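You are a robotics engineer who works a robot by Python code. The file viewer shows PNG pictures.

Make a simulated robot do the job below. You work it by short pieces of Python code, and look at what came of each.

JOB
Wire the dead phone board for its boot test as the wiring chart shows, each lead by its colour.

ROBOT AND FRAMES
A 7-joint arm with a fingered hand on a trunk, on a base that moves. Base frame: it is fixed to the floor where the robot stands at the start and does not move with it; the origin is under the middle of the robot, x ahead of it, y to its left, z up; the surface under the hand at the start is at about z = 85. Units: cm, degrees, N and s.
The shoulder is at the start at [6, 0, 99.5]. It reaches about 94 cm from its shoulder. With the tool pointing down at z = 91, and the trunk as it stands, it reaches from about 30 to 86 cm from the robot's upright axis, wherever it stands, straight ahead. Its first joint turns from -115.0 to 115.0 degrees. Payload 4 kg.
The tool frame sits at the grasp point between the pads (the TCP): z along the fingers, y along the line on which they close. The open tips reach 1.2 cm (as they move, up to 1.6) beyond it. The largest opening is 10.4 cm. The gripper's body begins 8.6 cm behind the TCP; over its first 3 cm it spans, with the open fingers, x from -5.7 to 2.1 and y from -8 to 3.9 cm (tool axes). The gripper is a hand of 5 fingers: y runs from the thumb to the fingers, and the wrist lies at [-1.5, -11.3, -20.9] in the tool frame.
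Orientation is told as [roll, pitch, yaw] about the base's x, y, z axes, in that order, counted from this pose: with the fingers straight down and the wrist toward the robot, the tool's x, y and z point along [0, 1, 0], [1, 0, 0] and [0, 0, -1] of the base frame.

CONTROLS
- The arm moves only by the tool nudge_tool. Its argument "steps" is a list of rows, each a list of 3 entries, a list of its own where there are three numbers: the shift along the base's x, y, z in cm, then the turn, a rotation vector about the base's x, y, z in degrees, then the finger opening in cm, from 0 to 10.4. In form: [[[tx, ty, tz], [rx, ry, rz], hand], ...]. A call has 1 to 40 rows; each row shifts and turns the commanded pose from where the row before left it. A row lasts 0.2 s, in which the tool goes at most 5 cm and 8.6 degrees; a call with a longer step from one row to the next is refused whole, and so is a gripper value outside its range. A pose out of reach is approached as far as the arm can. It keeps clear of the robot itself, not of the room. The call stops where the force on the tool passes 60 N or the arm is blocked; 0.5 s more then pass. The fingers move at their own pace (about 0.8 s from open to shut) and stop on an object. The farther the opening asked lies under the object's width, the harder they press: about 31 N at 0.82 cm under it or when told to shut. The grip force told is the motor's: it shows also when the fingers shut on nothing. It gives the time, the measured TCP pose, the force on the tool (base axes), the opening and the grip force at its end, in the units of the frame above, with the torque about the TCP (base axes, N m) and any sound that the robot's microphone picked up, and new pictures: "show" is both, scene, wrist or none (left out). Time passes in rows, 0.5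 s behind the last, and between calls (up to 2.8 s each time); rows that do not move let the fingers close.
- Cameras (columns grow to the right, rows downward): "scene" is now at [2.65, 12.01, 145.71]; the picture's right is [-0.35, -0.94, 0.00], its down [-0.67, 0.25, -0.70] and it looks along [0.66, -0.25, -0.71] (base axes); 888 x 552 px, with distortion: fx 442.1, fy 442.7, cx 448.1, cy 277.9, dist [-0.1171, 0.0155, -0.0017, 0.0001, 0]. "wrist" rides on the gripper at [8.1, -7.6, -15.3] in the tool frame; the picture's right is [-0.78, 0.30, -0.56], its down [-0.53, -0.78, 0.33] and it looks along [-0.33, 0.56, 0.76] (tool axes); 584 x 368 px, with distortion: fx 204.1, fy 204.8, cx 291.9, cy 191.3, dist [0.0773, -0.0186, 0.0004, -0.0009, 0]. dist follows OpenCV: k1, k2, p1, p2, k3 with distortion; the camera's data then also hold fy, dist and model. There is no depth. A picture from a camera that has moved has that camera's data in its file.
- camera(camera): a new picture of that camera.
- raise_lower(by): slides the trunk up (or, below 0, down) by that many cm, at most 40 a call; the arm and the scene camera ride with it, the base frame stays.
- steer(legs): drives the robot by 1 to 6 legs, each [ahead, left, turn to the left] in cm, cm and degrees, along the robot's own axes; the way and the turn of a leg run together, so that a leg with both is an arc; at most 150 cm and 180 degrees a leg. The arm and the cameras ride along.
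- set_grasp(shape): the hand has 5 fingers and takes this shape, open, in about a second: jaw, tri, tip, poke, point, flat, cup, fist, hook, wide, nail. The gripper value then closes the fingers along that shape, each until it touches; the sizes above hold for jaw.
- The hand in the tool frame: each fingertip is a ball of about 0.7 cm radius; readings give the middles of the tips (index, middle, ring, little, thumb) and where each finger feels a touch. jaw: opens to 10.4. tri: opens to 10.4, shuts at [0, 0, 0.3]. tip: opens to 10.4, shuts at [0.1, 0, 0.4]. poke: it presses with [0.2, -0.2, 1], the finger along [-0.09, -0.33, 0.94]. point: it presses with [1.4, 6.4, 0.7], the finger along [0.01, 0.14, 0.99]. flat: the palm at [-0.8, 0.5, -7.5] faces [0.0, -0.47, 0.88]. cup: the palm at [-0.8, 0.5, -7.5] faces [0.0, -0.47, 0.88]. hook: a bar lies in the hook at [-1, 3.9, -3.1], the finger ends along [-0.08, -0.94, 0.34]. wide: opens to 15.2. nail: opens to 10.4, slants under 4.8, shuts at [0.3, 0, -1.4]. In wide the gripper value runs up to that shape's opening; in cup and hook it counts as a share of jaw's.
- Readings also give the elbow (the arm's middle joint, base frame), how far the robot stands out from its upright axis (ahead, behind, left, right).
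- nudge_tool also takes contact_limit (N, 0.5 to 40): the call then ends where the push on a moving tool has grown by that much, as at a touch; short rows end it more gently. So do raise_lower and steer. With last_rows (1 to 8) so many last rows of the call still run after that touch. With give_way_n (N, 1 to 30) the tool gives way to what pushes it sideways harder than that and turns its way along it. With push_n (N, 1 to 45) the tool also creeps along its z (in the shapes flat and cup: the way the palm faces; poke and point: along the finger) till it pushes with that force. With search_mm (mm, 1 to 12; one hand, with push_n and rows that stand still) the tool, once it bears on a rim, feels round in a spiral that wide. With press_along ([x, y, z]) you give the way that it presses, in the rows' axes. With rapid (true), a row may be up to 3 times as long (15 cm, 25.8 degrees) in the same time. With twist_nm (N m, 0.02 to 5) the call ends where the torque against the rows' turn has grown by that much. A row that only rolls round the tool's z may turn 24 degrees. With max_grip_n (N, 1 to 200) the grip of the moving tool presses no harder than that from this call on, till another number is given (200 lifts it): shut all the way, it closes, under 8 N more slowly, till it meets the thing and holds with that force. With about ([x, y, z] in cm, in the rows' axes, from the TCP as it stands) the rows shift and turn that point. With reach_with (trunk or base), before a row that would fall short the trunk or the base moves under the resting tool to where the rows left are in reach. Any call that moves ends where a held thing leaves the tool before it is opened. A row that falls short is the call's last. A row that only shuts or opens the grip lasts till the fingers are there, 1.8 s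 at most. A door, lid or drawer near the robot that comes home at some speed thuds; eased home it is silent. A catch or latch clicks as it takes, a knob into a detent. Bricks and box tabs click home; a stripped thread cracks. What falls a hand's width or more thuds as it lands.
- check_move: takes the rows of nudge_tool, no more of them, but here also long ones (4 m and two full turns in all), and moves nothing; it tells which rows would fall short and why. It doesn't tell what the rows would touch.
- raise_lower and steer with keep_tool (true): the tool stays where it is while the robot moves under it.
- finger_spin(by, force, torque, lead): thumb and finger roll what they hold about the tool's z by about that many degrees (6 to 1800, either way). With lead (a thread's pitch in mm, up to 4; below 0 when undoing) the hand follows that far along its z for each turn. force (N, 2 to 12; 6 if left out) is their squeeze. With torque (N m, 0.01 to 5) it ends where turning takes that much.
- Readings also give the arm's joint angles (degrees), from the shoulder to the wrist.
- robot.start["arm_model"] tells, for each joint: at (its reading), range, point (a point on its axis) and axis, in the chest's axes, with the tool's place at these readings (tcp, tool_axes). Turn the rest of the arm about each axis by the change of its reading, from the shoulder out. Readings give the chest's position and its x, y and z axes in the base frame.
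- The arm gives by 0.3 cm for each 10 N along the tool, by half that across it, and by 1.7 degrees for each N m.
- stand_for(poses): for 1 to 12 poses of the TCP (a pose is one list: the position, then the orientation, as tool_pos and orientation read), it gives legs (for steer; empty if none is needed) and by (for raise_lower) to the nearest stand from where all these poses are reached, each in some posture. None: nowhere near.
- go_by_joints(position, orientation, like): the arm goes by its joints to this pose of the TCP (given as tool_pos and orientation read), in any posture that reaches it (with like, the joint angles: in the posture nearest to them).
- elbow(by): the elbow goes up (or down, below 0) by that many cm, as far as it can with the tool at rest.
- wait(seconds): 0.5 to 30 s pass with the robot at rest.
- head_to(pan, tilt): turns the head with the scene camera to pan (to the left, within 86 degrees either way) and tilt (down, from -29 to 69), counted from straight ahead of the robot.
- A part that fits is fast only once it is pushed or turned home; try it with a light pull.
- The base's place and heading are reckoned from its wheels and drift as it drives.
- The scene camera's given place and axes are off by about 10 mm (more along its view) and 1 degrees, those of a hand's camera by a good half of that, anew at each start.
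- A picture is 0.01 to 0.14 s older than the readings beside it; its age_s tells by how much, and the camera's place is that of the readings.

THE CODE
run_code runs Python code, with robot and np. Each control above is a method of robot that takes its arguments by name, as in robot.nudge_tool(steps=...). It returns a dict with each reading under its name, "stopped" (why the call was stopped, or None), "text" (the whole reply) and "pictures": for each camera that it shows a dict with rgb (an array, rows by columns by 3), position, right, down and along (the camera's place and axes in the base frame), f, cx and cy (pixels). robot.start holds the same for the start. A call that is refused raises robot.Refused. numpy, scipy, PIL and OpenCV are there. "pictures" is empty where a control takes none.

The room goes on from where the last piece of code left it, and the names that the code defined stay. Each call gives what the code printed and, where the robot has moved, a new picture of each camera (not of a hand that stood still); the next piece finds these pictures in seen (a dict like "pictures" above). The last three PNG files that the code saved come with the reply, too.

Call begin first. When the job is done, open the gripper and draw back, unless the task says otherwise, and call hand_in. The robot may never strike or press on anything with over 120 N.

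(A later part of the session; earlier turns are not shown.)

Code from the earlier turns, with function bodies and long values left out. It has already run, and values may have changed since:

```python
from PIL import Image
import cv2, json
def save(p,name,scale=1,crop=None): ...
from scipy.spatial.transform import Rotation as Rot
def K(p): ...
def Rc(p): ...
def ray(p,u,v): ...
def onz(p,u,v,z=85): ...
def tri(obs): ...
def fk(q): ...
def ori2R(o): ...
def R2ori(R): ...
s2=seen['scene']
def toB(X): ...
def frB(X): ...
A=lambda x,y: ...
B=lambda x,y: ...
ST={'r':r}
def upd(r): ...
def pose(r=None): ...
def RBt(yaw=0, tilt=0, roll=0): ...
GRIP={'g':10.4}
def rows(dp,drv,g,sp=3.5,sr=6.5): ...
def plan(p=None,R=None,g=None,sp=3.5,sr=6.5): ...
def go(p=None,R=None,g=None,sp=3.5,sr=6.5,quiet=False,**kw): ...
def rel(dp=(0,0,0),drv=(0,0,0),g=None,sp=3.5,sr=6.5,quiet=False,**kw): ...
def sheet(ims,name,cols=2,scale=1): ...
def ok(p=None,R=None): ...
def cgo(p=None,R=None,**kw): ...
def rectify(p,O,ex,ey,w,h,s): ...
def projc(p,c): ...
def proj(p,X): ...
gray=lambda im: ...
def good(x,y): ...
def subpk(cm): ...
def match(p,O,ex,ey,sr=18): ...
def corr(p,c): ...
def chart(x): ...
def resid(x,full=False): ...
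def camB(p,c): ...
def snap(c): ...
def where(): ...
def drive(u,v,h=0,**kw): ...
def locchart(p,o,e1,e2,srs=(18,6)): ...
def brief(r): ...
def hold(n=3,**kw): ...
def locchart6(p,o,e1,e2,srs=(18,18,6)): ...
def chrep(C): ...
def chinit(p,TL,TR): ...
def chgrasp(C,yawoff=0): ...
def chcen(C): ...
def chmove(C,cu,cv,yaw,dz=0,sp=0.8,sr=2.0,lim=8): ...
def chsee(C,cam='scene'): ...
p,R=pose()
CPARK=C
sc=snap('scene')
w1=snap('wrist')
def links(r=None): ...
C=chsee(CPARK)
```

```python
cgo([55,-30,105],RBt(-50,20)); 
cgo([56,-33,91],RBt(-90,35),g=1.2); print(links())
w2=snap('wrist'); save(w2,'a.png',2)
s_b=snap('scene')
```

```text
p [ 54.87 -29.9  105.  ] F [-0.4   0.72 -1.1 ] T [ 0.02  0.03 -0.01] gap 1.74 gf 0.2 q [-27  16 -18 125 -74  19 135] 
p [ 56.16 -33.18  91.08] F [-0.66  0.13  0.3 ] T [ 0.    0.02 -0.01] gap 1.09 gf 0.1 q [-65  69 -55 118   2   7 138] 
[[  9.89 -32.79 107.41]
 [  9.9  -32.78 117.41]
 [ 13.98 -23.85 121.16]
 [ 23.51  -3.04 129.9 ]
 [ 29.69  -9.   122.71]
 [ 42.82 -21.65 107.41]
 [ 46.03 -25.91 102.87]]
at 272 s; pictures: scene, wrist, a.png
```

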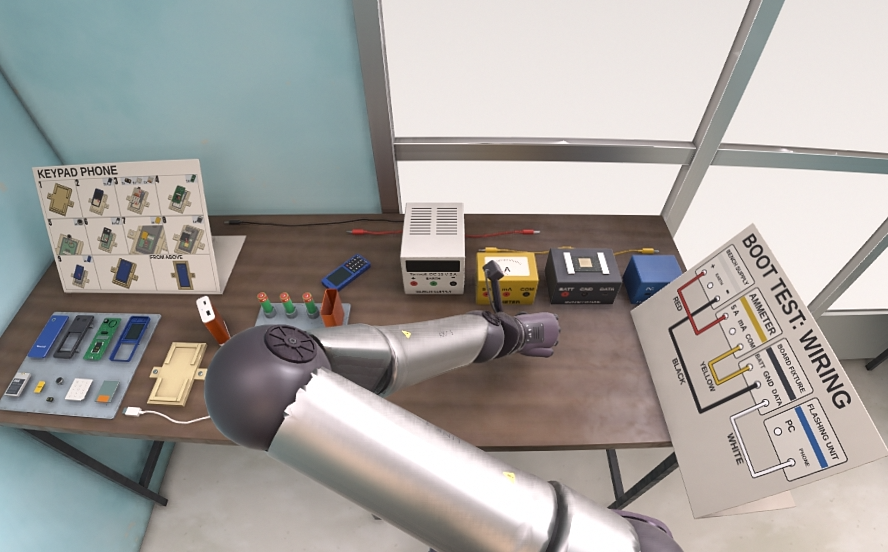

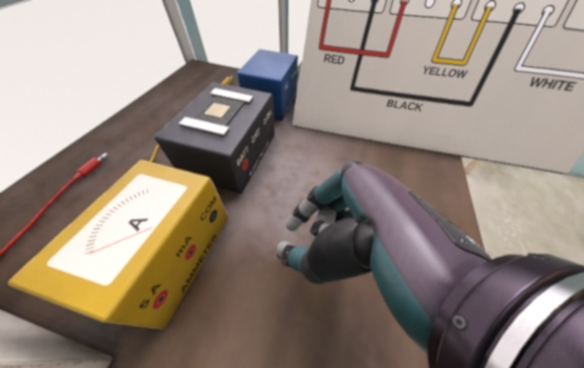

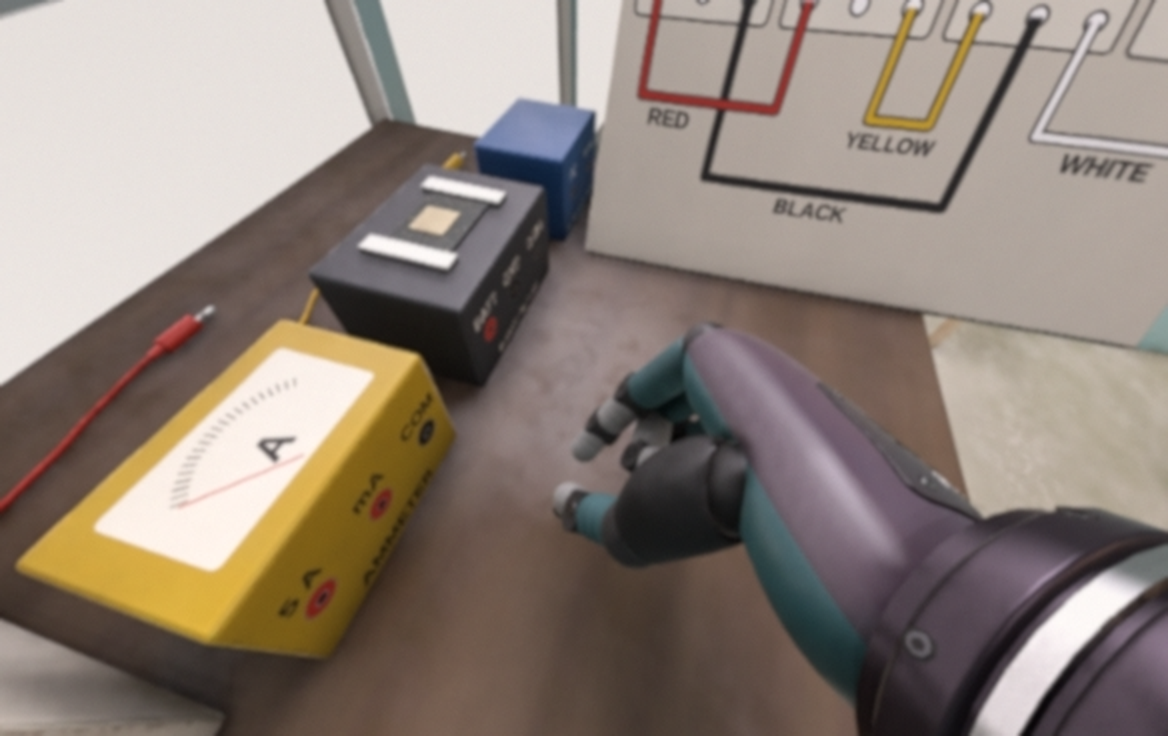

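```python
b2=camB(s2,'scene')
ax=toB([-7.91,1.03,0])+np.array([6,0,0])
for z in [90,95,100,105,110,115]:
    print(z-129.5,proj(b2,[ax[0],ax[1],z])[0],[np.round(onz(b2,*uv,z)[:2]-toB([-7.91,1.03,0])[:2],1).tolist() for uv in [(298,520),(357,400),(480,365)]])
cgo([55,-30,105],RBt(-50,20)); 
cgo([55,-30,118],RBt(-100,0,30)); 
w=snap('wrist'); save(w,'a.png',2)
```

```text
-39.5 [433.91 462.49] [[21.2, 20.1], [24.3, -2.5], [7.4, -20.1]]
-34.5 [432.91 458.34] [[19.8, 19.4], [22.7, -1.9], [6.8, -18.4]]
-29.5 [431.78 453.64] [[18.3, 18.6], [21.1, -1.2], [6.2, -16.7]]
-24.5 [430.49 448.3 ] [[16.9, 17.9], [19.5, -0.6], [5.7, -15.0]]
-19.5 [429.02 442.15] [[15.5, 17.2], [17.9, 0.1], [5.1, -13.3]]
-14.5 [427.31 435.01] [[14.1, 16.5], [16.3, 0.7], [4.5, -11.5]]
p [ 55.1  -29.77 105.04] F [-0.77 -0.62 -0.3 ] T [-0.02 -0.01 -0.01] gap 1.09 gf 0.2 q [-59  25 -55 124 -30   8  98] 
p [ 54.83 -30.05 117.97] F [0.82 0.01 0.  ] T [-0.01  0.03  0.  ] gap 1.09 gf 0.2 q [-36  20 -42  89   7  77  94]
at 276 s; pictures: scene, wrist, a.png
```

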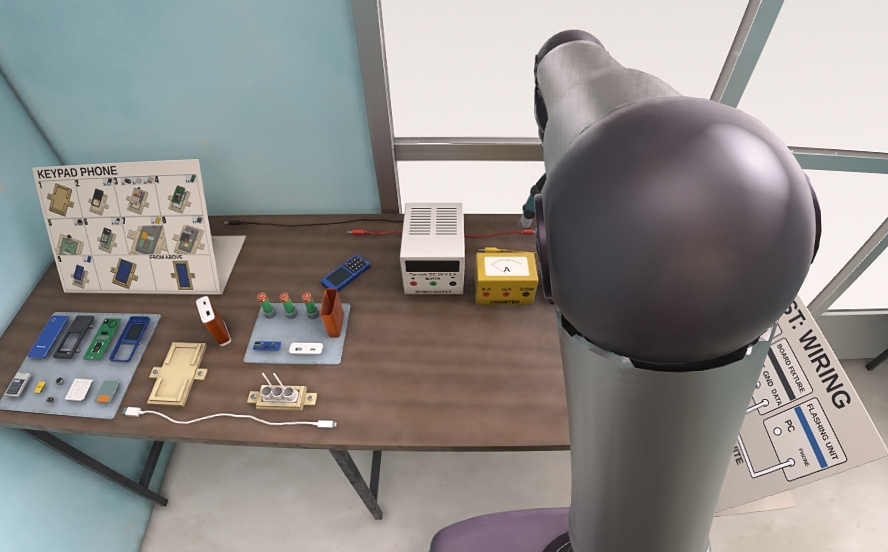

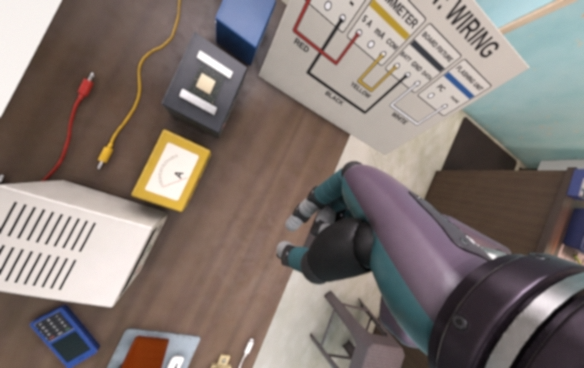

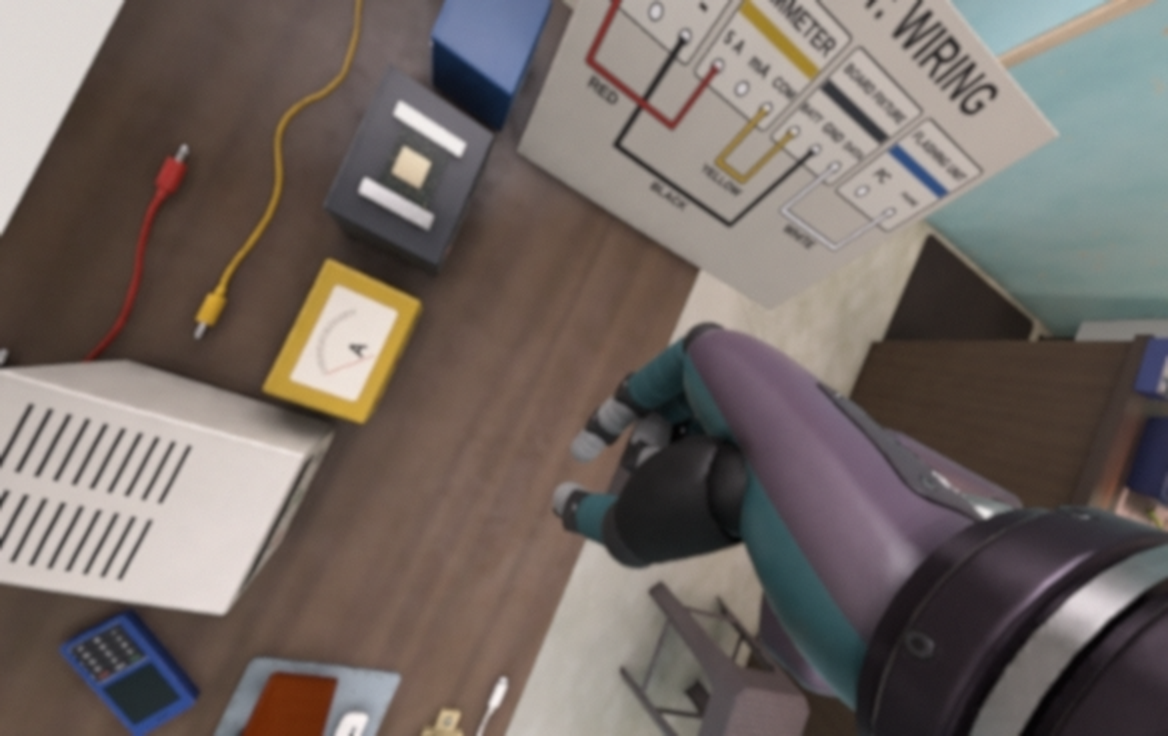

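```python
Rl=Rot.from_rotvec([0,0,np.radians(-60)]).as_matrix()@RBt(-100,0,20)
cgo([48,-30,116],Rl)
w=snap('wrist'); 
def draw(p,pts,name,scale=2,crop=None,r=2):
    im=Image.fromarray(np.asarray(p['rgb']).astype(np.uint8)); c=crop or (0,0,im.width,im.height)
    im=np.array(im.crop(c).resize((int((c[2]-c[0])*scale),int((c[3]-c[1])*scale)),Image.BICUBIC))
    for X in pts:
        u,v=proj(p,X)[0]
        if abs(u)<5000 and abs(v)<5000: cv2.circle(im,(int(round((u+.5-c[0])*scale-.5)),int(round((v+.5-c[1])*scale-.5))),r,(0,255,0),-1)
    if name: save(im,name)
    return im
c,h=where()
_=draw(w,[[c[0]+17,c[1]+dv,117.4-dz] for dv in(-15,0,15) for dz in(20,30,40)],'a.png')
```

```text
p [ 47.95 -30.15 115.78] F [-0.29 -0.08  0.5 ] T [0.01 0.   0.01] gap 1.09 gf 0.2 q [-49  20 -52  96   9  88 155]
at 280 s; pictures: scene, wrist, a.png
```

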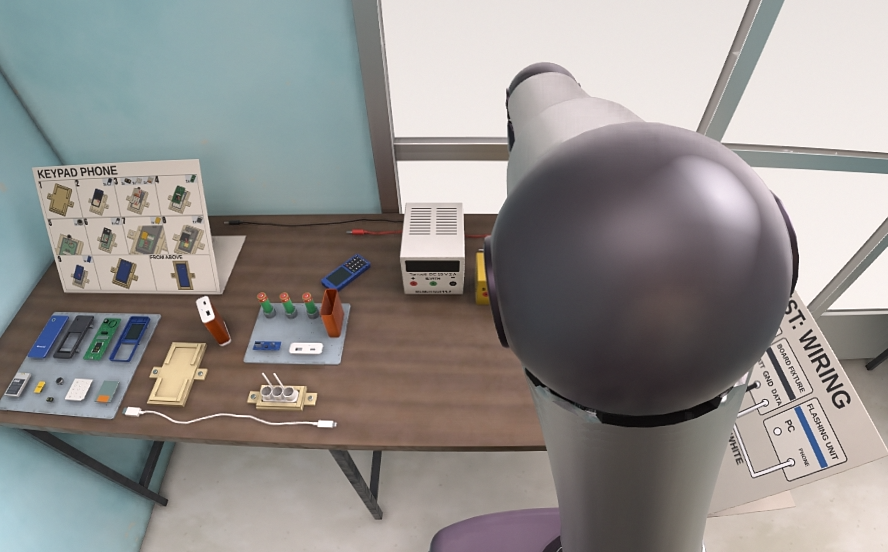

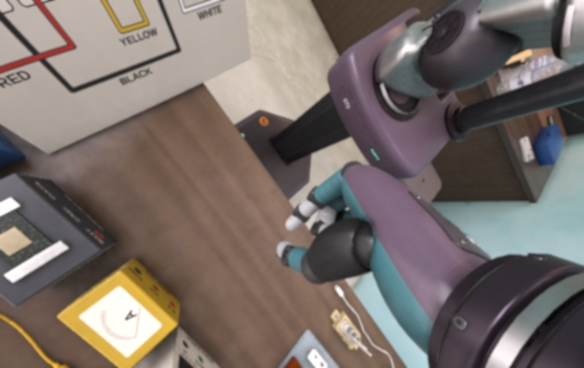

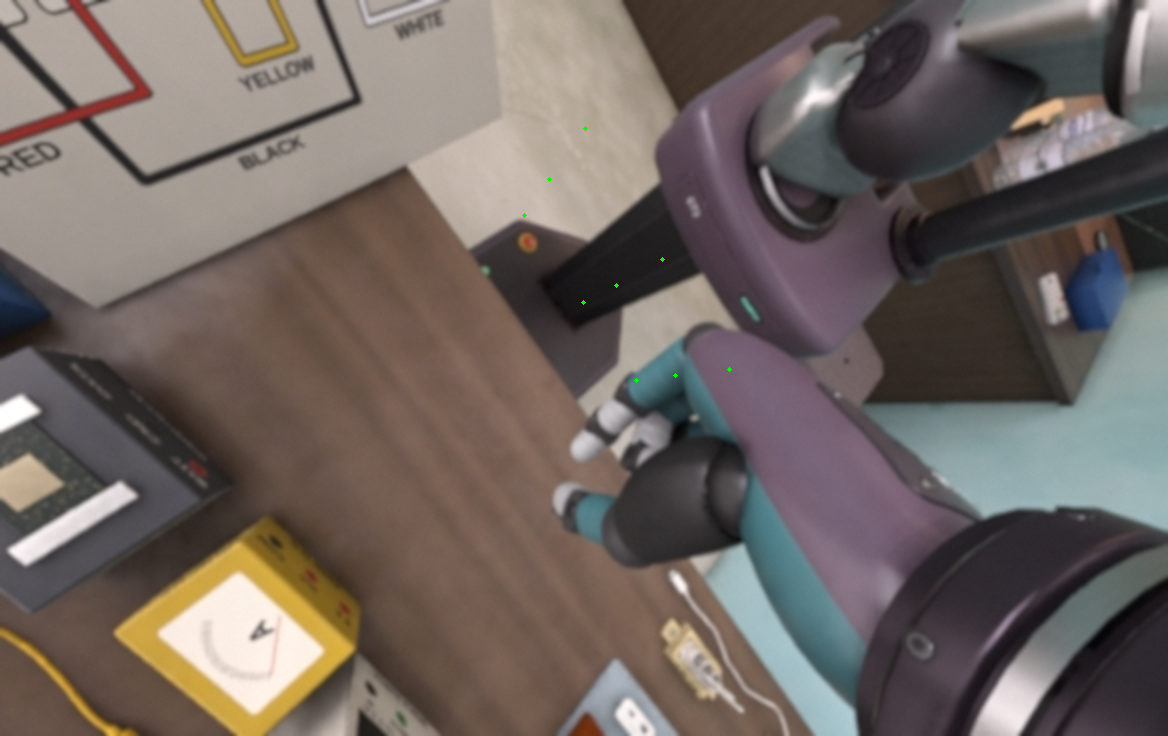

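```python
cgo([52,-30,116],RBt(-60,0))
cgo([52,-25,116],RBt(0,0))
drive(20,-28,0,contact_limit=10)
r=upd(robot.head_to(pan=10,tilt=52))
print(ST['r']['chest position'])
cgo([82,-2,104],RBt(0,0),g=2.5)
wA=snap('wrist')
cgo([86,2,93],RBt(0,0),g=2.5); print(links())
wB=snap('wrist'); save(wB,'a.png',5,(200,160,400,300)); save(wA,'b.png',5,(170,150,370,290))
```

```text
p [ 52.06 -29.94 116.29] F [-0.19 -0.05 -0.2 ] T [-0.03 -0.02  0.01] gap 1.09 gf 0.1 q [-54  11 -40 106 -33  60  91] 
p [ 51.99 -25.06 115.9 ] F [-0.13 -0.66 -0.1 ] T [0.   0.   0.01] gap 1.09 gf 0.0 q [-49   0 -37 117 -16  28  24] 
base (array([ 19.46, -27.8 ]), -0.3000000000000007) None
[11.83, -32.05, 117.31]
p [ 82.27  -1.94 104.11] F [ 1.04 -0.03 -0.9 ] T [-0.02 -0.01  0.01] gap 2.2 gf 0.0 q [-47  42 -27  85  -1  24  32] 
p [86.    1.85 92.85] F [-0.4   0.72  1.1 ] T [ 0.02 -0.04 -0.01] gap 2.2 gf 0.1 q [-45  60 -25  73   1  19  36] 
[[ 25.77 -27.66 107.38]
 [ 25.78 -27.64 117.38]
 [ 32.25 -21.26 122.64]
 [ 47.35  -6.37 134.92]
 [ 56.04  -4.21 128.2 ]
 [ 74.5    0.38 113.9 ]
 [ 78.72   0.41 108.31]]
at 294 s; pictures: scene, wrist, a.png, b.png
```

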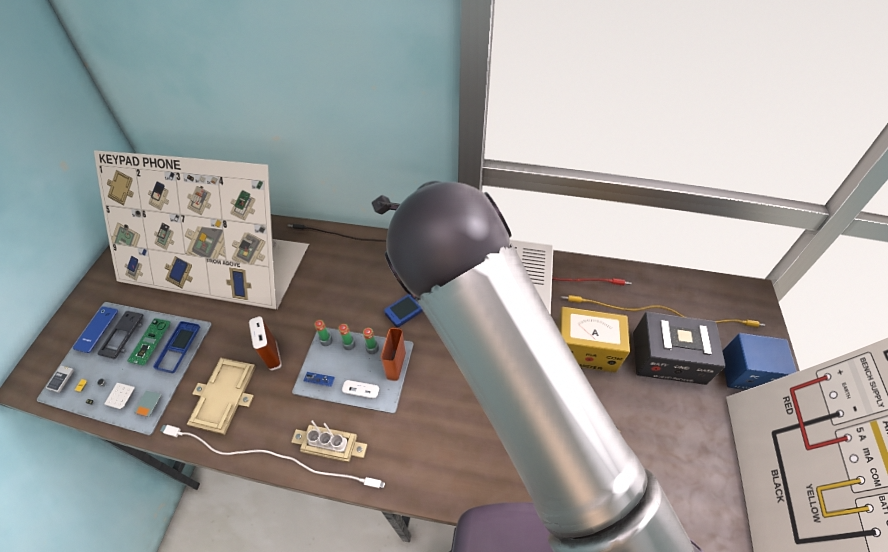

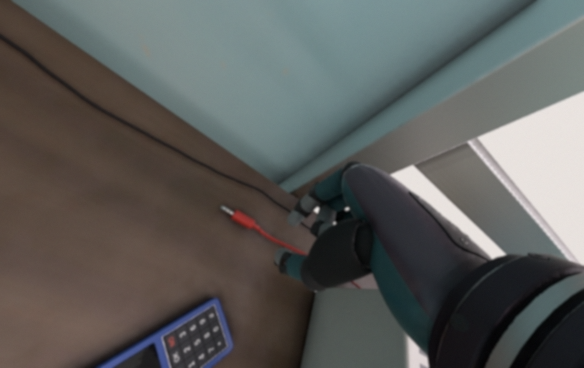

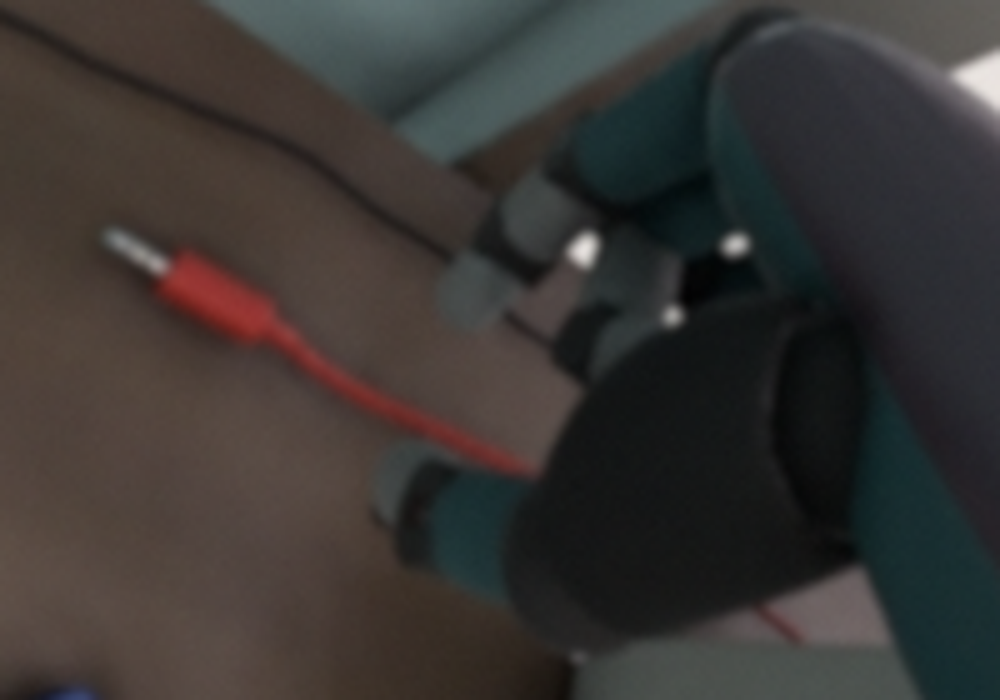

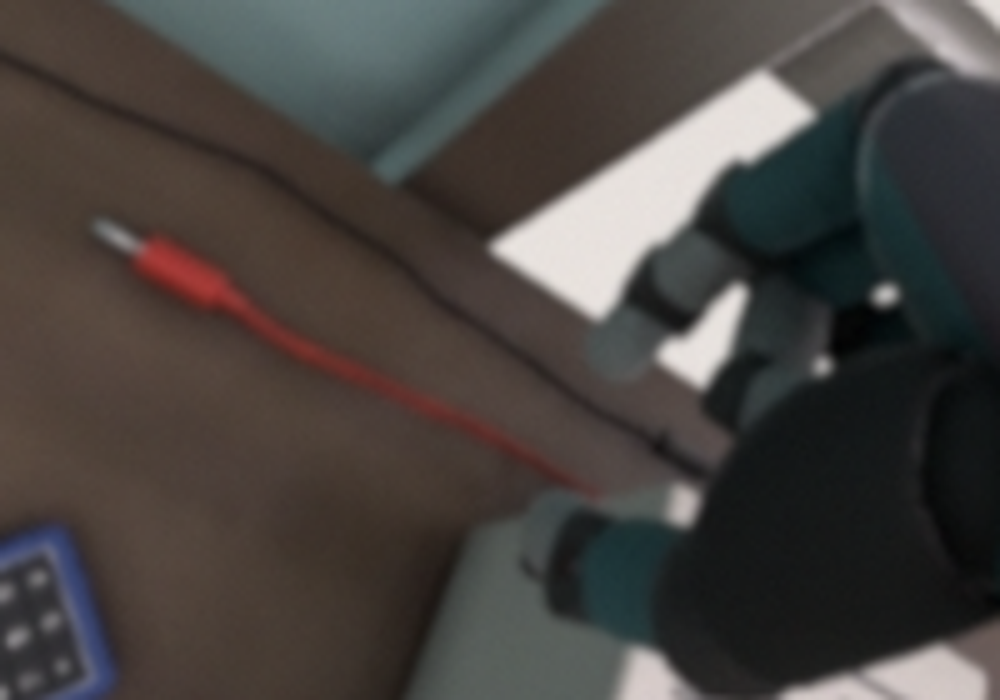

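```python
def Z5(c,x,y,s=5): return (c[0]+(x+.5)/s-.5,c[1]+(y+.5)/s-.5)
cB=(200,160);cA=(170,150)
for n,a,b in [('tip',(103,234),(95,224)),('front',(170,271),(143,253)),('rear',(268,325),(226,294))]:
    print(n,tri([(wB,*Z5(cB,*a)),(wA,*Z5(cA,*b))]),onz(wB,*Z5(cB,*a),85.8),onz(wA,*Z5(cA,*b),85.8))
cgo([84,9,89],RBt(0,0),g=2.5)
r=rel([0,0,-3.5],sp=0.15,contact_limit=2.5); hold()
print(ST['r']['fingertips'])
rel([0,0,3])
```

```text
tip (array([88.5 ,  7.76, 85.03]), [0.8, 0.6]) [88.08  7.83 85.8 ] [88.3   7.76 85.8 ]
front (array([88.12,  6.1 , 85.87]), [0.5, 0.4]) [88.09  6.08 85.8 ] [88.22  6.1  85.8 ]
rear (array([88.42,  3.19, 85.36]), [0.8, 0.6]) [88.12  3.33 85.8 ] [88.35  3.25 85.8 ]
p [84.05  9.13 89.08] F [-0.48 -0.54 -0.3 ] T [-0.01 -0.01 -0.01] gap 2.2 gf 0.1 q [-53  68 -30  65   3  22  45] 
p [83.92  8.99 86.29] F [-0.08  0.7   1.6 ] T [ 0.03  0.02 -0.01] gap 2.36 gf 0.1 q [-52  72 -30  64   3  20  46] stopped in row 21: the force on the tool changed by as much as was asked; the commanded pose now lies on the row's line, as far along as the tool got touch: [[0.27, 2.14, 1.18], -, -, -, -] stopped in row 21: the force on the tool changed by as much as was asked; the commanded pose now lies on the row's line, as far along as the tool got
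p [83.92  8.97 86.29] F [0.03 0.34 0.64] T [0.01 0.   0.04] gap 2.47 gf 0.0 q [-52  72 -30  64   3  20  46] 
[[0.02, 2.01, 0.43], [-0.98, -0.38, -4.74], [-2.47, -0.67, -5.47], [-3.54, -0.75, -6.16], [-0.07, -2.07, 0.31]]
p [83.89  8.97 89.48] F [-0.61 -0.06 -0.1 ] T [ 0.   -0.01  0.03] gap 2.48 gf 0.1 q [-53  68 -30  66   3  22  45]
at 302 s; pictures: scene, wrist
```

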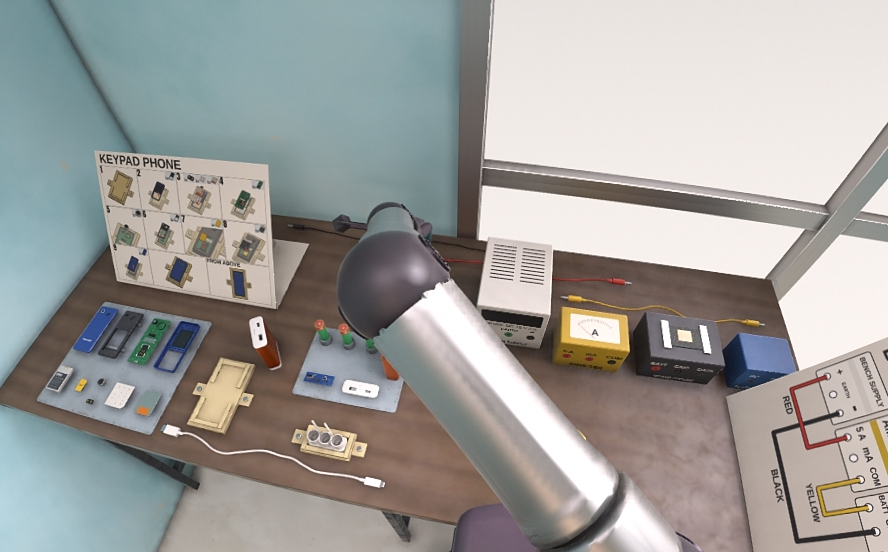

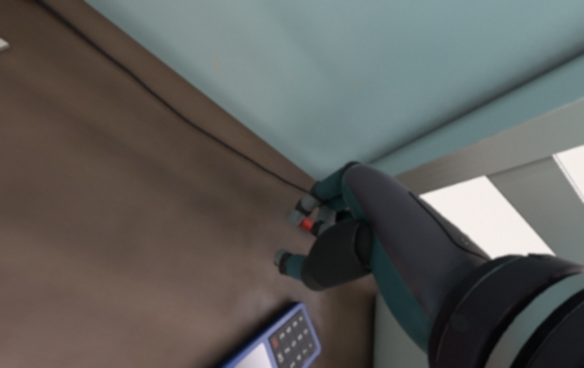

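```python
ZB=85.12
def fine(p,R,n=2,tol=0.06,**kw):
    for i in range(n):
        p0,R0_=pose()
        if np.linalg.norm(p0-p)<tol and Rot.from_matrix(R@R0_.T).magnitude()<np.radians(.4): break
        go(p,R,quiet=True,**kw)
    brief(ST['r'])
cgo([88.15,4.5,89],RBt(0,0),g=2.6)
w=snap('wrist')
go([88.15,4.5,ZB+1.28],RBt(0,0),sp=0.4,contact_limit=3)
w2=snap('wrist')
r=rel(g=0,max_grip_n=15); hold(); print(ST['r']['fingertips'])
w3=snap('wrist')
r=rel([0,0,3],sp=0.6); hold();print(ST['r']['fingertips'])
w4=snap('wrist')
CR=(240,190,340,280)
sheet([draw(i,[],None,5,CR) for i in(w,w2,w3,w4)],'a.png',2)
```

```text
p [88.2   4.61 88.86] F [-1.    0.25 -0.9 ] T [-0.02  0.01  0.03] gap 2.48 gf 0.1 q [-44  69 -26  62   2  21  39] 
p [88.1   4.52 86.29] F [-0.16 -0.56  0.  ] T [-0.01  0.01 -0.02] gap 2.48 gf 0.1 q [-44  72 -26  61   3  20  40] 
p [88.11  4.52 86.34] F [-0.14  0.01  0.23] T [ 0.01 -0.01  0.02] gap 0.61 gf 15.5 q [-44  72 -26  61   3  20  40]  touch: [[0.09, 0.44, 0.51], -, -, -, [0.03, -0.59, 0.43]]
p [88.11  4.52 86.34] F [ 0.13 -0.06  0.8 ] T [ 0.    0.03 -0.03] gap 0.61 gf 14.6 q [-44  72 -26  61   3  20  40]  touch: [[0.12, 0.54, 0.5], -, -, -, [-0.03, -0.6, 0.5]]
[[0.12, 0.86, 0.38], [-0.72, -0.28, -5.85], [-2.49, -0.62, -6.55], [-3.55, -0.66, -7.02], [0.0, -1.0, 0.26]]
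p [88.03  4.57 87.5 ] F [-0.54  1.62  0.6 ] T [-0.01 -0.   -0.04] gap 0.0 gf 14.8 q [-44  71 -26  61   2  21  40] stopped in row 4: the held thing left the tool; the commanded pose is now the measured one stopped in row 4: the held thing left the tool; the commanded pose is now the measured one
p [88.01  4.55 87.51] F [-0.32 -0.08  0.06] T [-0.01  0.01  0.05] gap 0.0 gf 15.2 q [-44  71 -26  61   2  21  40] 
[[0.18, 0.28, 0.47], [-0.78, -0.3, -5.74], [-2.59, -0.59, -6.56], [-3.64, -0.59, -6.94], [-0.12, -0.41, 0.28]]
at 310 s; pictures: scene, wrist, a.png
```

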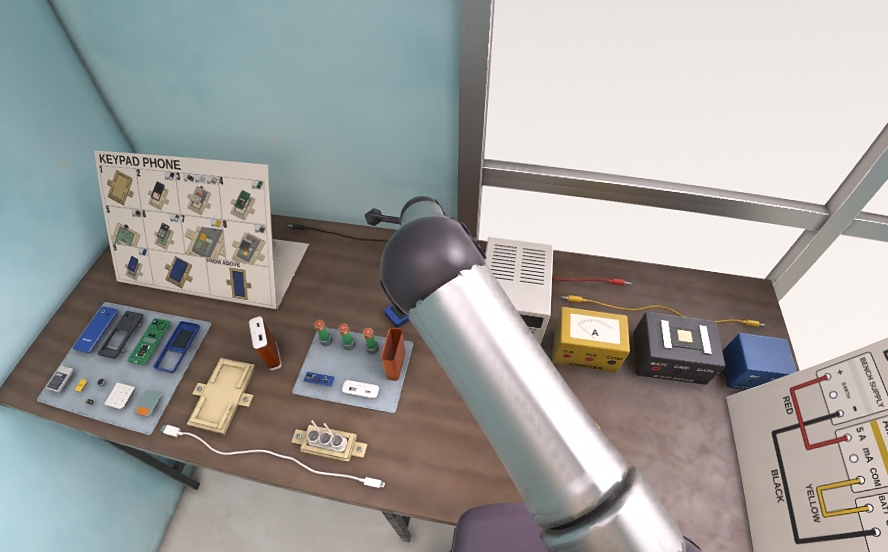

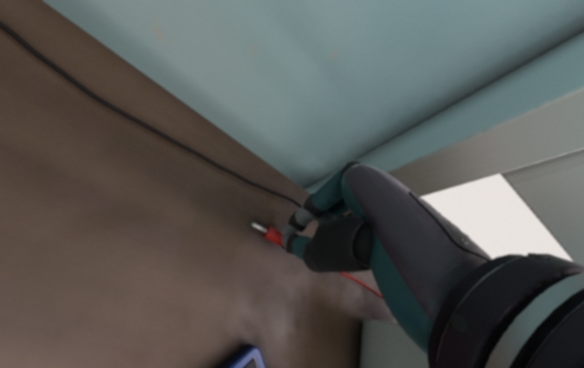

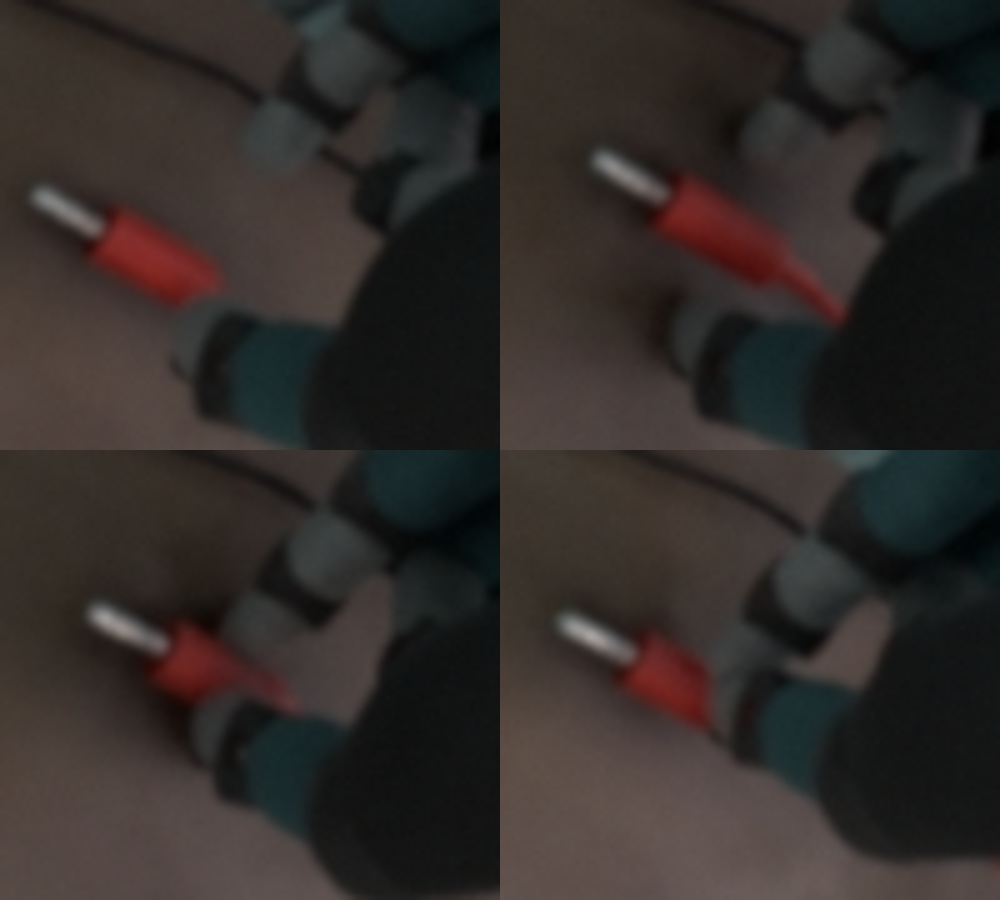

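```python
cgo([82,4.5,93],RBt(0,0),g=2.2)
r=upd(robot.set_grasp(shape='nail'))
r=rel(g=2.3); print(r['fingertips'])
cgo([88.1,4.2,87],RBt(0,0))
w=snap('wrist')
def plugxy(w,tip,front,rear,c=CR,s=5,z=ZB+0.58):
    P=[onz(w,*Z5(c,*a,s),z) for a in(tip,front,rear)]; print(P); return P
save(draw(w,[[88.15,7.8,85.7],[88.15,6.1,85.7],[88.15,3.3,85.7]],None,8,CR),'a.png')
```

```text
p [81.98  4.51 92.86] F [ 0.12 -0.07  0.  ] T [ 0.    0.02 -0.03] gap 2.26 gf 0.1 q [-52  59 -29  78   2  18  42] 
p [81.98  4.5  92.87] F [-0.05 -0.01  0.03] T [-0.01  0.01  0.01] gap 2.24 gf 0.0 q [-52  59 -29  78   2  18  41] 
[[0.15, 1.81, -1.43], [-0.9, -0.37, -4.82], [-2.57, -0.71, -5.51], [-3.6, -0.76, -6.22], [0.23, -1.92, -1.48]]
p [88.05  4.21 86.94] F [-0.29 -0.08  0.2 ] T [-0.    0.01 -0.01] gap 2.25 gf 0.0 q [-44  70 -25  62   2  19  39]
at 315 s; pictures: scene, wrist, a.png
```

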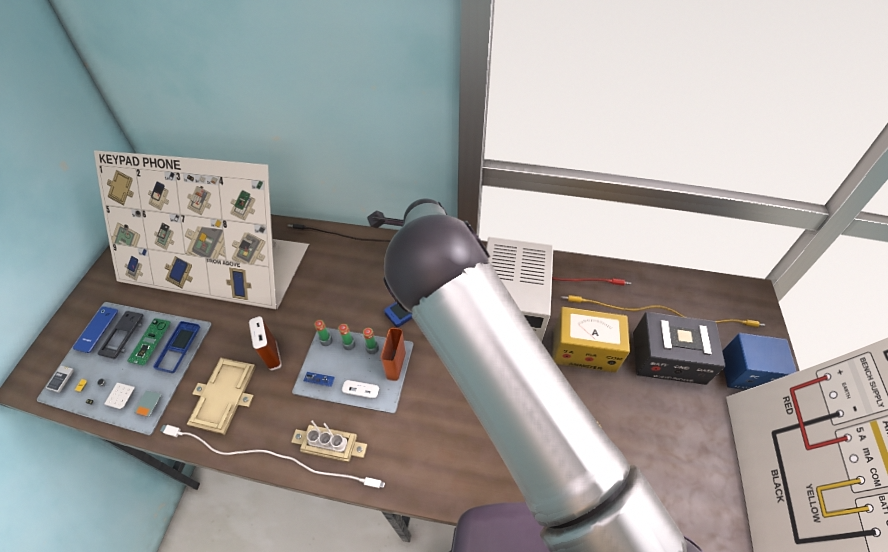

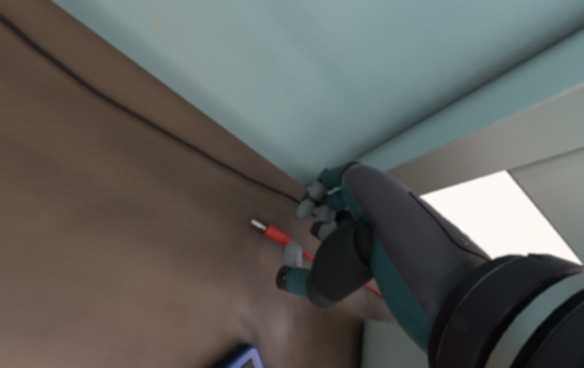

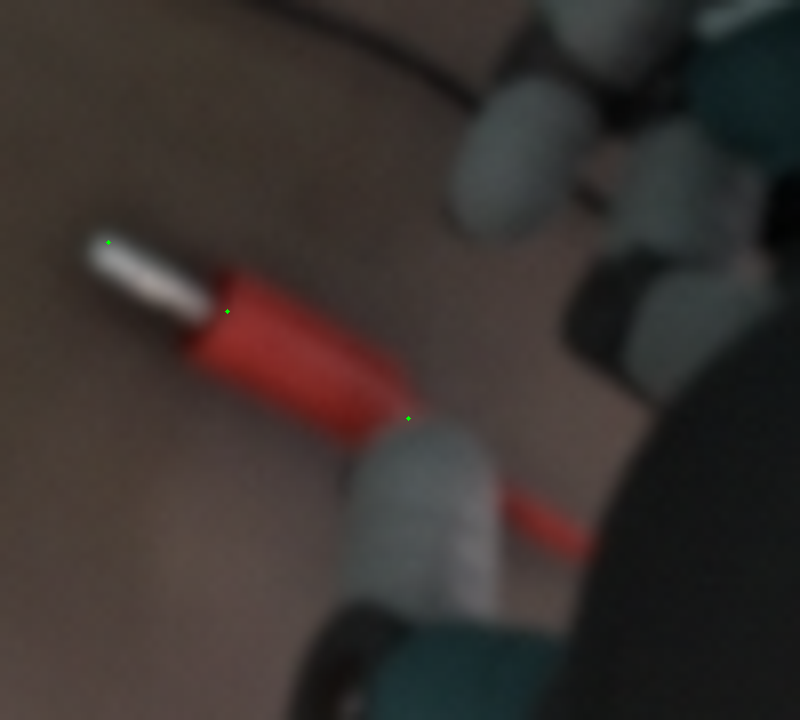

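```python
P=plugxy(w,(93,243),(213,315),(385,420),CR,8)
def stand(g=None,**kw):
    if g is not None: GRIP['g']=g
    return [[[0,0,0],[0,0,0],float(GRIP['g'])]]
go([87.95,4.55,ZB-0.2],RBt(0,0),sp=0.4,contact_limit=3)
r=upd(robot.nudge_tool(steps=stand()*8,push_n=3)); brief(r); print(r['fingertips'])
w2=snap('wrist')
r=upd(robot.nudge_tool(steps=stand(0)*3,push_n=3,max_grip_n=5)); brief(r); print(r['fingertips'])
w3=snap('wrist')
r=rel([0,0,3.2],sp=0.8); hold();print(ST['r']['fingertips'])
w4=snap('wrist')
CR=(250,180,350,270)
sheet([draw(i,[],None,5,CR) for i in(w,w2,w3,w4)],'a.png',2)
```

```text
[array([88.05,  7.96, 85.7 ]), array([88.02,  6.25, 85.7 ]), array([87.97,  3.6 , 85.7 ])]
p [88.18  4.62 85.08] F [-0.31 -0.39 -0.4 ] T [ 0.02  0.03 -0.01] gap 2.25 gf 0.3 q [-44  74 -26  60   3  19  41] 
p [88.31  4.56 84.31] F [-0.05  0.06  0.62] T [0.03 0.02 0.02] gap 2.3 gf 0.1 q [-44  75 -27  59   3  19  41]  touch: [[0.61, 1.51, -0.68], -, -, -, [0.13, -1.77, -0.67]]
[[0.28, 1.9, -1.43], [-0.86, -0.46, -4.73], [-2.57, -0.71, -5.51], [-3.6, -0.76, -6.22], [0.23, -1.92, -1.48]]
p [88.26  4.6  84.25] F [0.87 0.06 3.49] T [-0.02 -0.04 -0.02] gap 0.97 gf 5.4 q [-44  75 -27  59   3  19  41]  touch: [[0.45, 0.85, -1.07], -, -, -, [0.23, -0.84, -1.3]]
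[[0.42, 1.03, -1.58], [-0.89, -0.4, -4.95], [-2.53, -0.7, -5.78], [-3.63, -0.83, -6.46], [0.33, -1.47, -1.46]]
p [88.14  4.58 87.22] F [-0.48 -0.13 -0.5 ] T [-0.   -0.02 -0.01] gap 0.67 gf 5.3 q [-45  71 -26  61   2  21  40]  touch: [[0.37, 0.4, -1.36], -, -, -, [0.36, -0.86, -1.31]]
p [88.16  4.58 87.18] F [ 0.11 -0.2  -0.06] T [ 0.03 -0.02  0.01] gap 0.67 gf 4.9 q [-45  71 -26  61   2  21  40]  touch: [[0.41, 0.36, -1.43], -, -, -, [0.3, -0.8, -1.3]]
[[0.35, 0.92, -1.49], [-0.93, -0.22, -5.75], [-2.48, -0.49, -6.42], [-3.73, -0.58, -6.89], [0.16, -1.32, -1.59]]
at 322 s; pictures: scene, wrist, a.png
```

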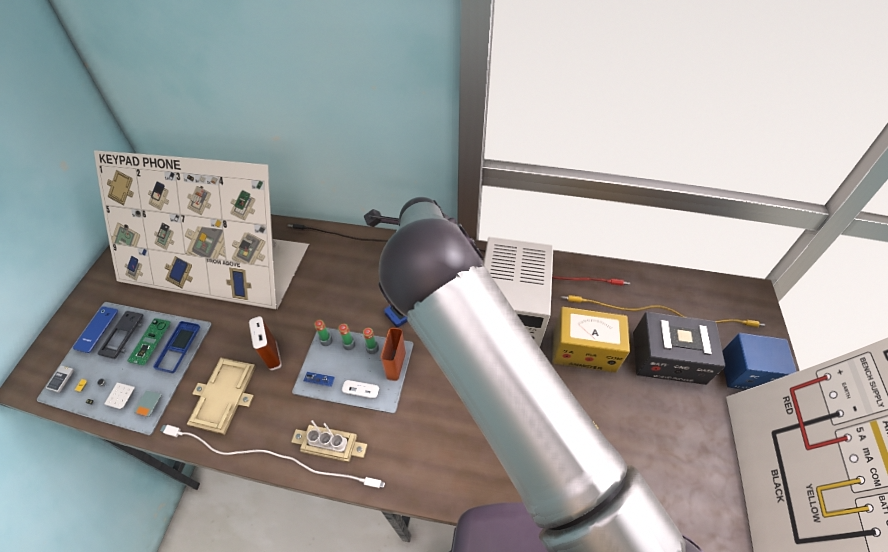

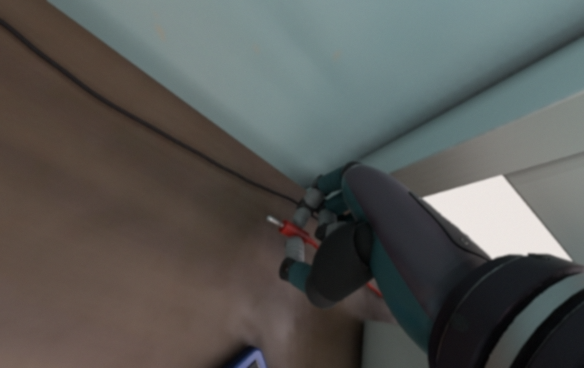

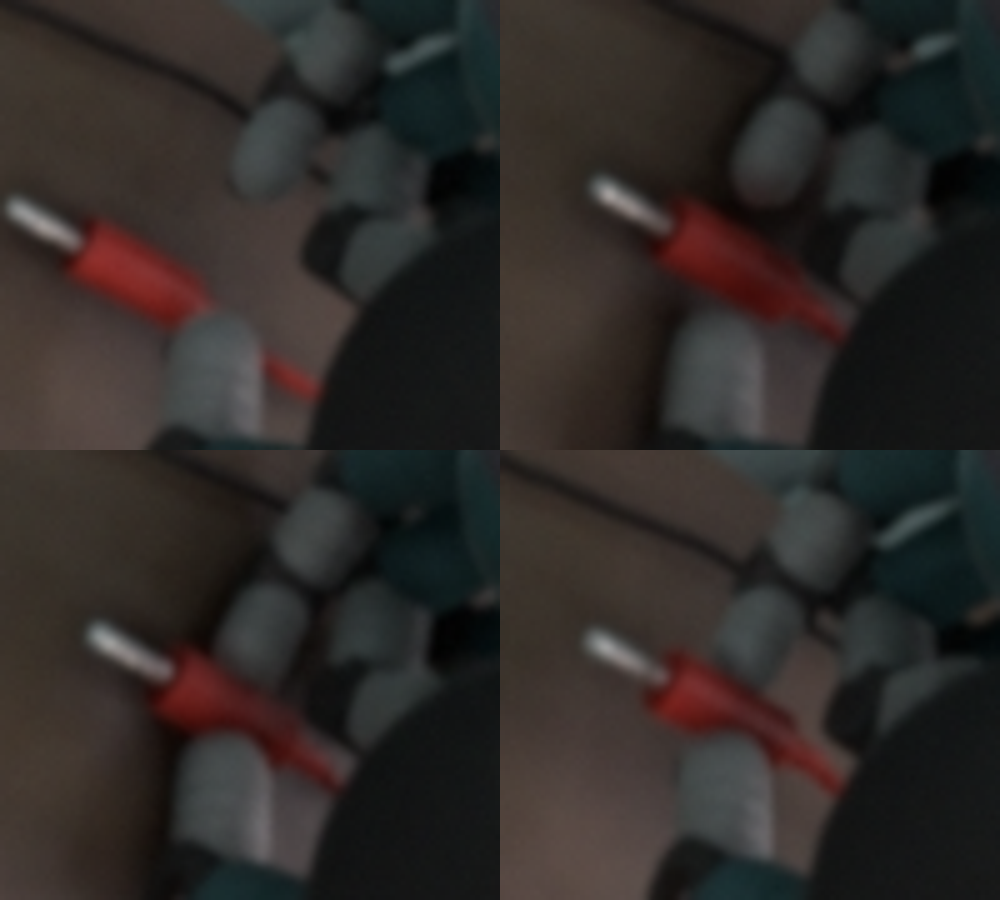

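```python
cgo([88,0,102],RBt(0,0),sp=1.2); w1=snap('wrist')
cgo([87,-14,108],RBt(0,0),sp=1.2); w2=snap('wrist')
sheet([draw(i,[],None,5,CR) for i in(w1,w2)],'a.png',2)
```

```text
p [ 88.2   -0.   102.09] F [-0.61 -0.06  0.7 ] T [-0.01 -0.01 -0.04] gap 0.67 gf 4.5 q [-40  52 -24  69   1  28  30]  touch: [[0.35, 0.44, -1.45], -, -, -, [0.23, -0.8, -1.36]]
p [ 86.9  -14.12 108.24] F [-0.68 -0.18 -0.3 ] T [ 0.02 -0.03 -0.01] gap 0.68 gf 5.0 q [-24  37 -16  83   2  26  13]  touch: [[0.38, 0.35, -1.43], -, -, -, [0.29, -0.83, -1.33]]
at 329 s; pictures: scene, wrist, a.png
```

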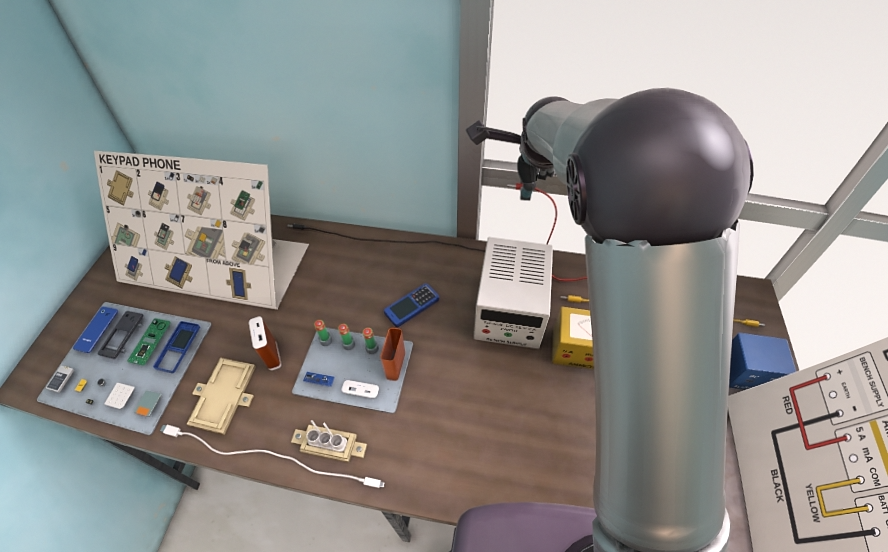

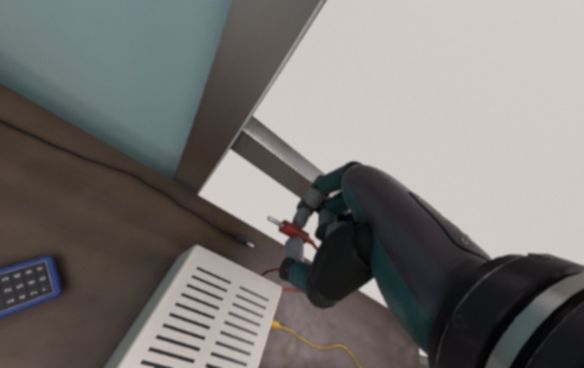

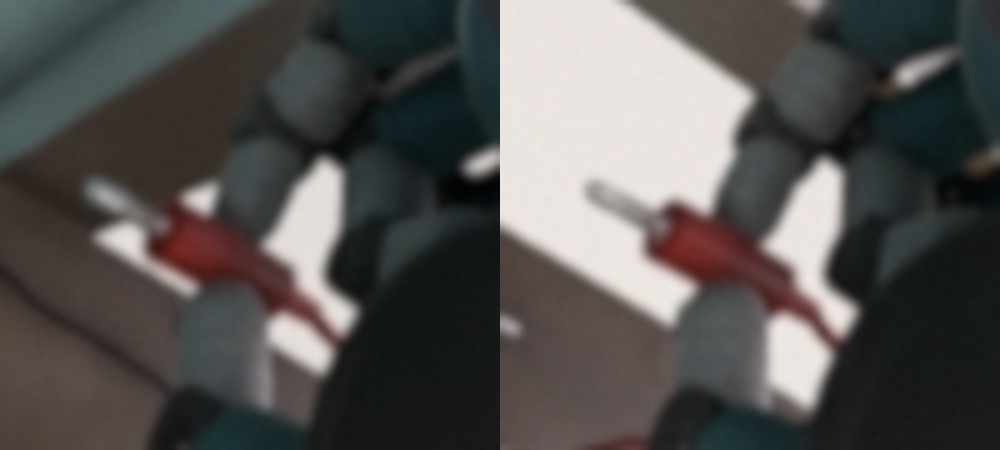

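```python
cgo([86,-28,120],RBt(0,0),sp=1.2)
r=upd(robot.raise_lower(by=22,contact_limit=10)); brief(r)
r=upd(robot.head_to(pan=-5,tilt=50))
cgo([84,-28,146],RBt(0,0),sp=1.2)
```

```text
p [ 85.94 -27.96 119.95] F [-0.22  0.04  0.7 ] T [-0.03 -0.01 -0.01] gap 0.68 gf 5.0 q [-4 25 -9 79  9 40 -8]  touch: [[0.32, 0.42, -1.35], -, -, -, [0.3, -0.81, -1.26]]
p [ 85.95 -27.98 141.86] F [-0.68  0.23 -0.8 ] T [ 0.02 -0.03  0.  ] gap 0.68 gf 4.8 q [ -5  25 -10  78   9  40  -8]  touch: [[0.37, 0.4, -1.3], -, -, -, [0.33, -0.74, -1.44]]
p [ 83.9  -27.91 145.98] F [-0.45  0.5  -1.1 ] T [ 0.01 -0.01  0.01] gap 0.67 gf 5.8 q [ -5  21 -10  78   8  45  -7]  touch: [[0.35, 0.41, -1.29], -, -, -, [0.21, -0.72, -1.38]]
at 353 s; pictures: scene, wrist
```

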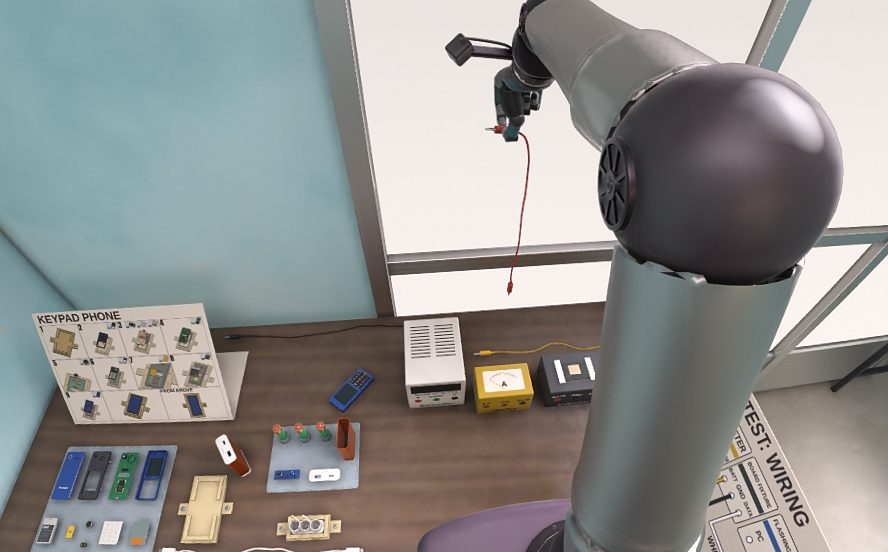

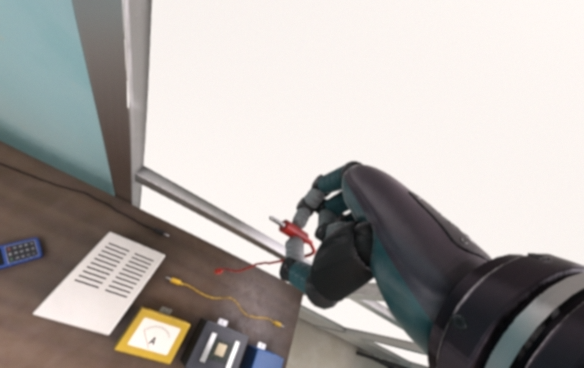

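```python
cgo([70,-28,146],RBt(0,0),sp=1.2)
drive(8,-30,0,contact_limit=10)
r=upd(robot.head_to(pan=-5,tilt=40))
V=[]
for p,R in [([52,-22,150],RBt(0,0)),([52,-22,150],RBt(25,0,-20)),([52,-25,150],RBt(-25,10,-15))]:
    if ok(p,R):
        go(p,R,sp=1.2,sr=4); hold(2); V.append(snap('scene'))
wv=snap('wrist')
def T2B(im,X): p,R=im['tool']; return p+np.array(X)@R.T
def B2T(im,X): p,R=im['tool']; return (np.array(X)-p)@R
def cropat(im,X,h=30,w=None):
    w=w or h
    u,v=proj(im,X)[0]; u=int(u);v=int(v); return (u-w,v-h,u+w,v+h)
PP=[[3.35,-0.2,-1.4],[1.65,-0.2,-1.4],[-1.1,-0.2,-1.4]]
CRs=[cropat(i,T2B(i,PP[1])) for i in V+[wv]]
sheet([draw(i,T2B(i,PP),None,8,c) for i,c in zip(V+[wv],CRs)],'a.png',2)
```

```text
p [ 70.08 -28.18 145.88] F [-0.33 -0.3  -0.1 ] T [0.02 0.01 0.01] gap 0.67 gf 5.0 q [ -8  -2 -10 104   2  41  -4]  touch: [[0.47, 0.49, -1.29], -, -, -, [0.34, -0.7, -1.41]]
base (array([  7.84, -29.99]), -0.1999999999999993) None
p [ 52.03 -21.87 150.06] F [ 0.85 -0.08 -0.4 ] T [0.03 0.01 0.01] gap 0.73 gf 4.8 q [-12 -13   2 107 -10  50  18]  touch: [[0.25, 0.39, -1.22], -, -, -, [0.29, -0.78, -1.41]]
p [ 52.08 -21.85 150.03] F [ 0.06  0.38 -0.43] T [0.   0.03 0.04] gap 0.67 gf 5.2 q [-12 -13   2 107 -10  50  18]  touch: [[0.42, 0.39, -1.32], -, -, -, [0.32, -0.77, -1.28]]
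CHECK: would fall short: row 3, 4, 5 (row 3: joint 2 at its end (1 is at the shoulder); short by 0.2 cm and 3.0 degrees; another posture of the arm reaches the last pose; with reach_with the robot looks for a place from which the rows are in reach)
CHECK: would fall short: row 4, 5 (row 4: joint 2 at its end (1 is at the shoulder); short by 0.6 cm and 5.0 degrees; another posture of the arm reaches the last pose; with reach_with the robot looks for a place from which the rows are in reach)
at 365 s; pictures: scene, wrist, a.png
```

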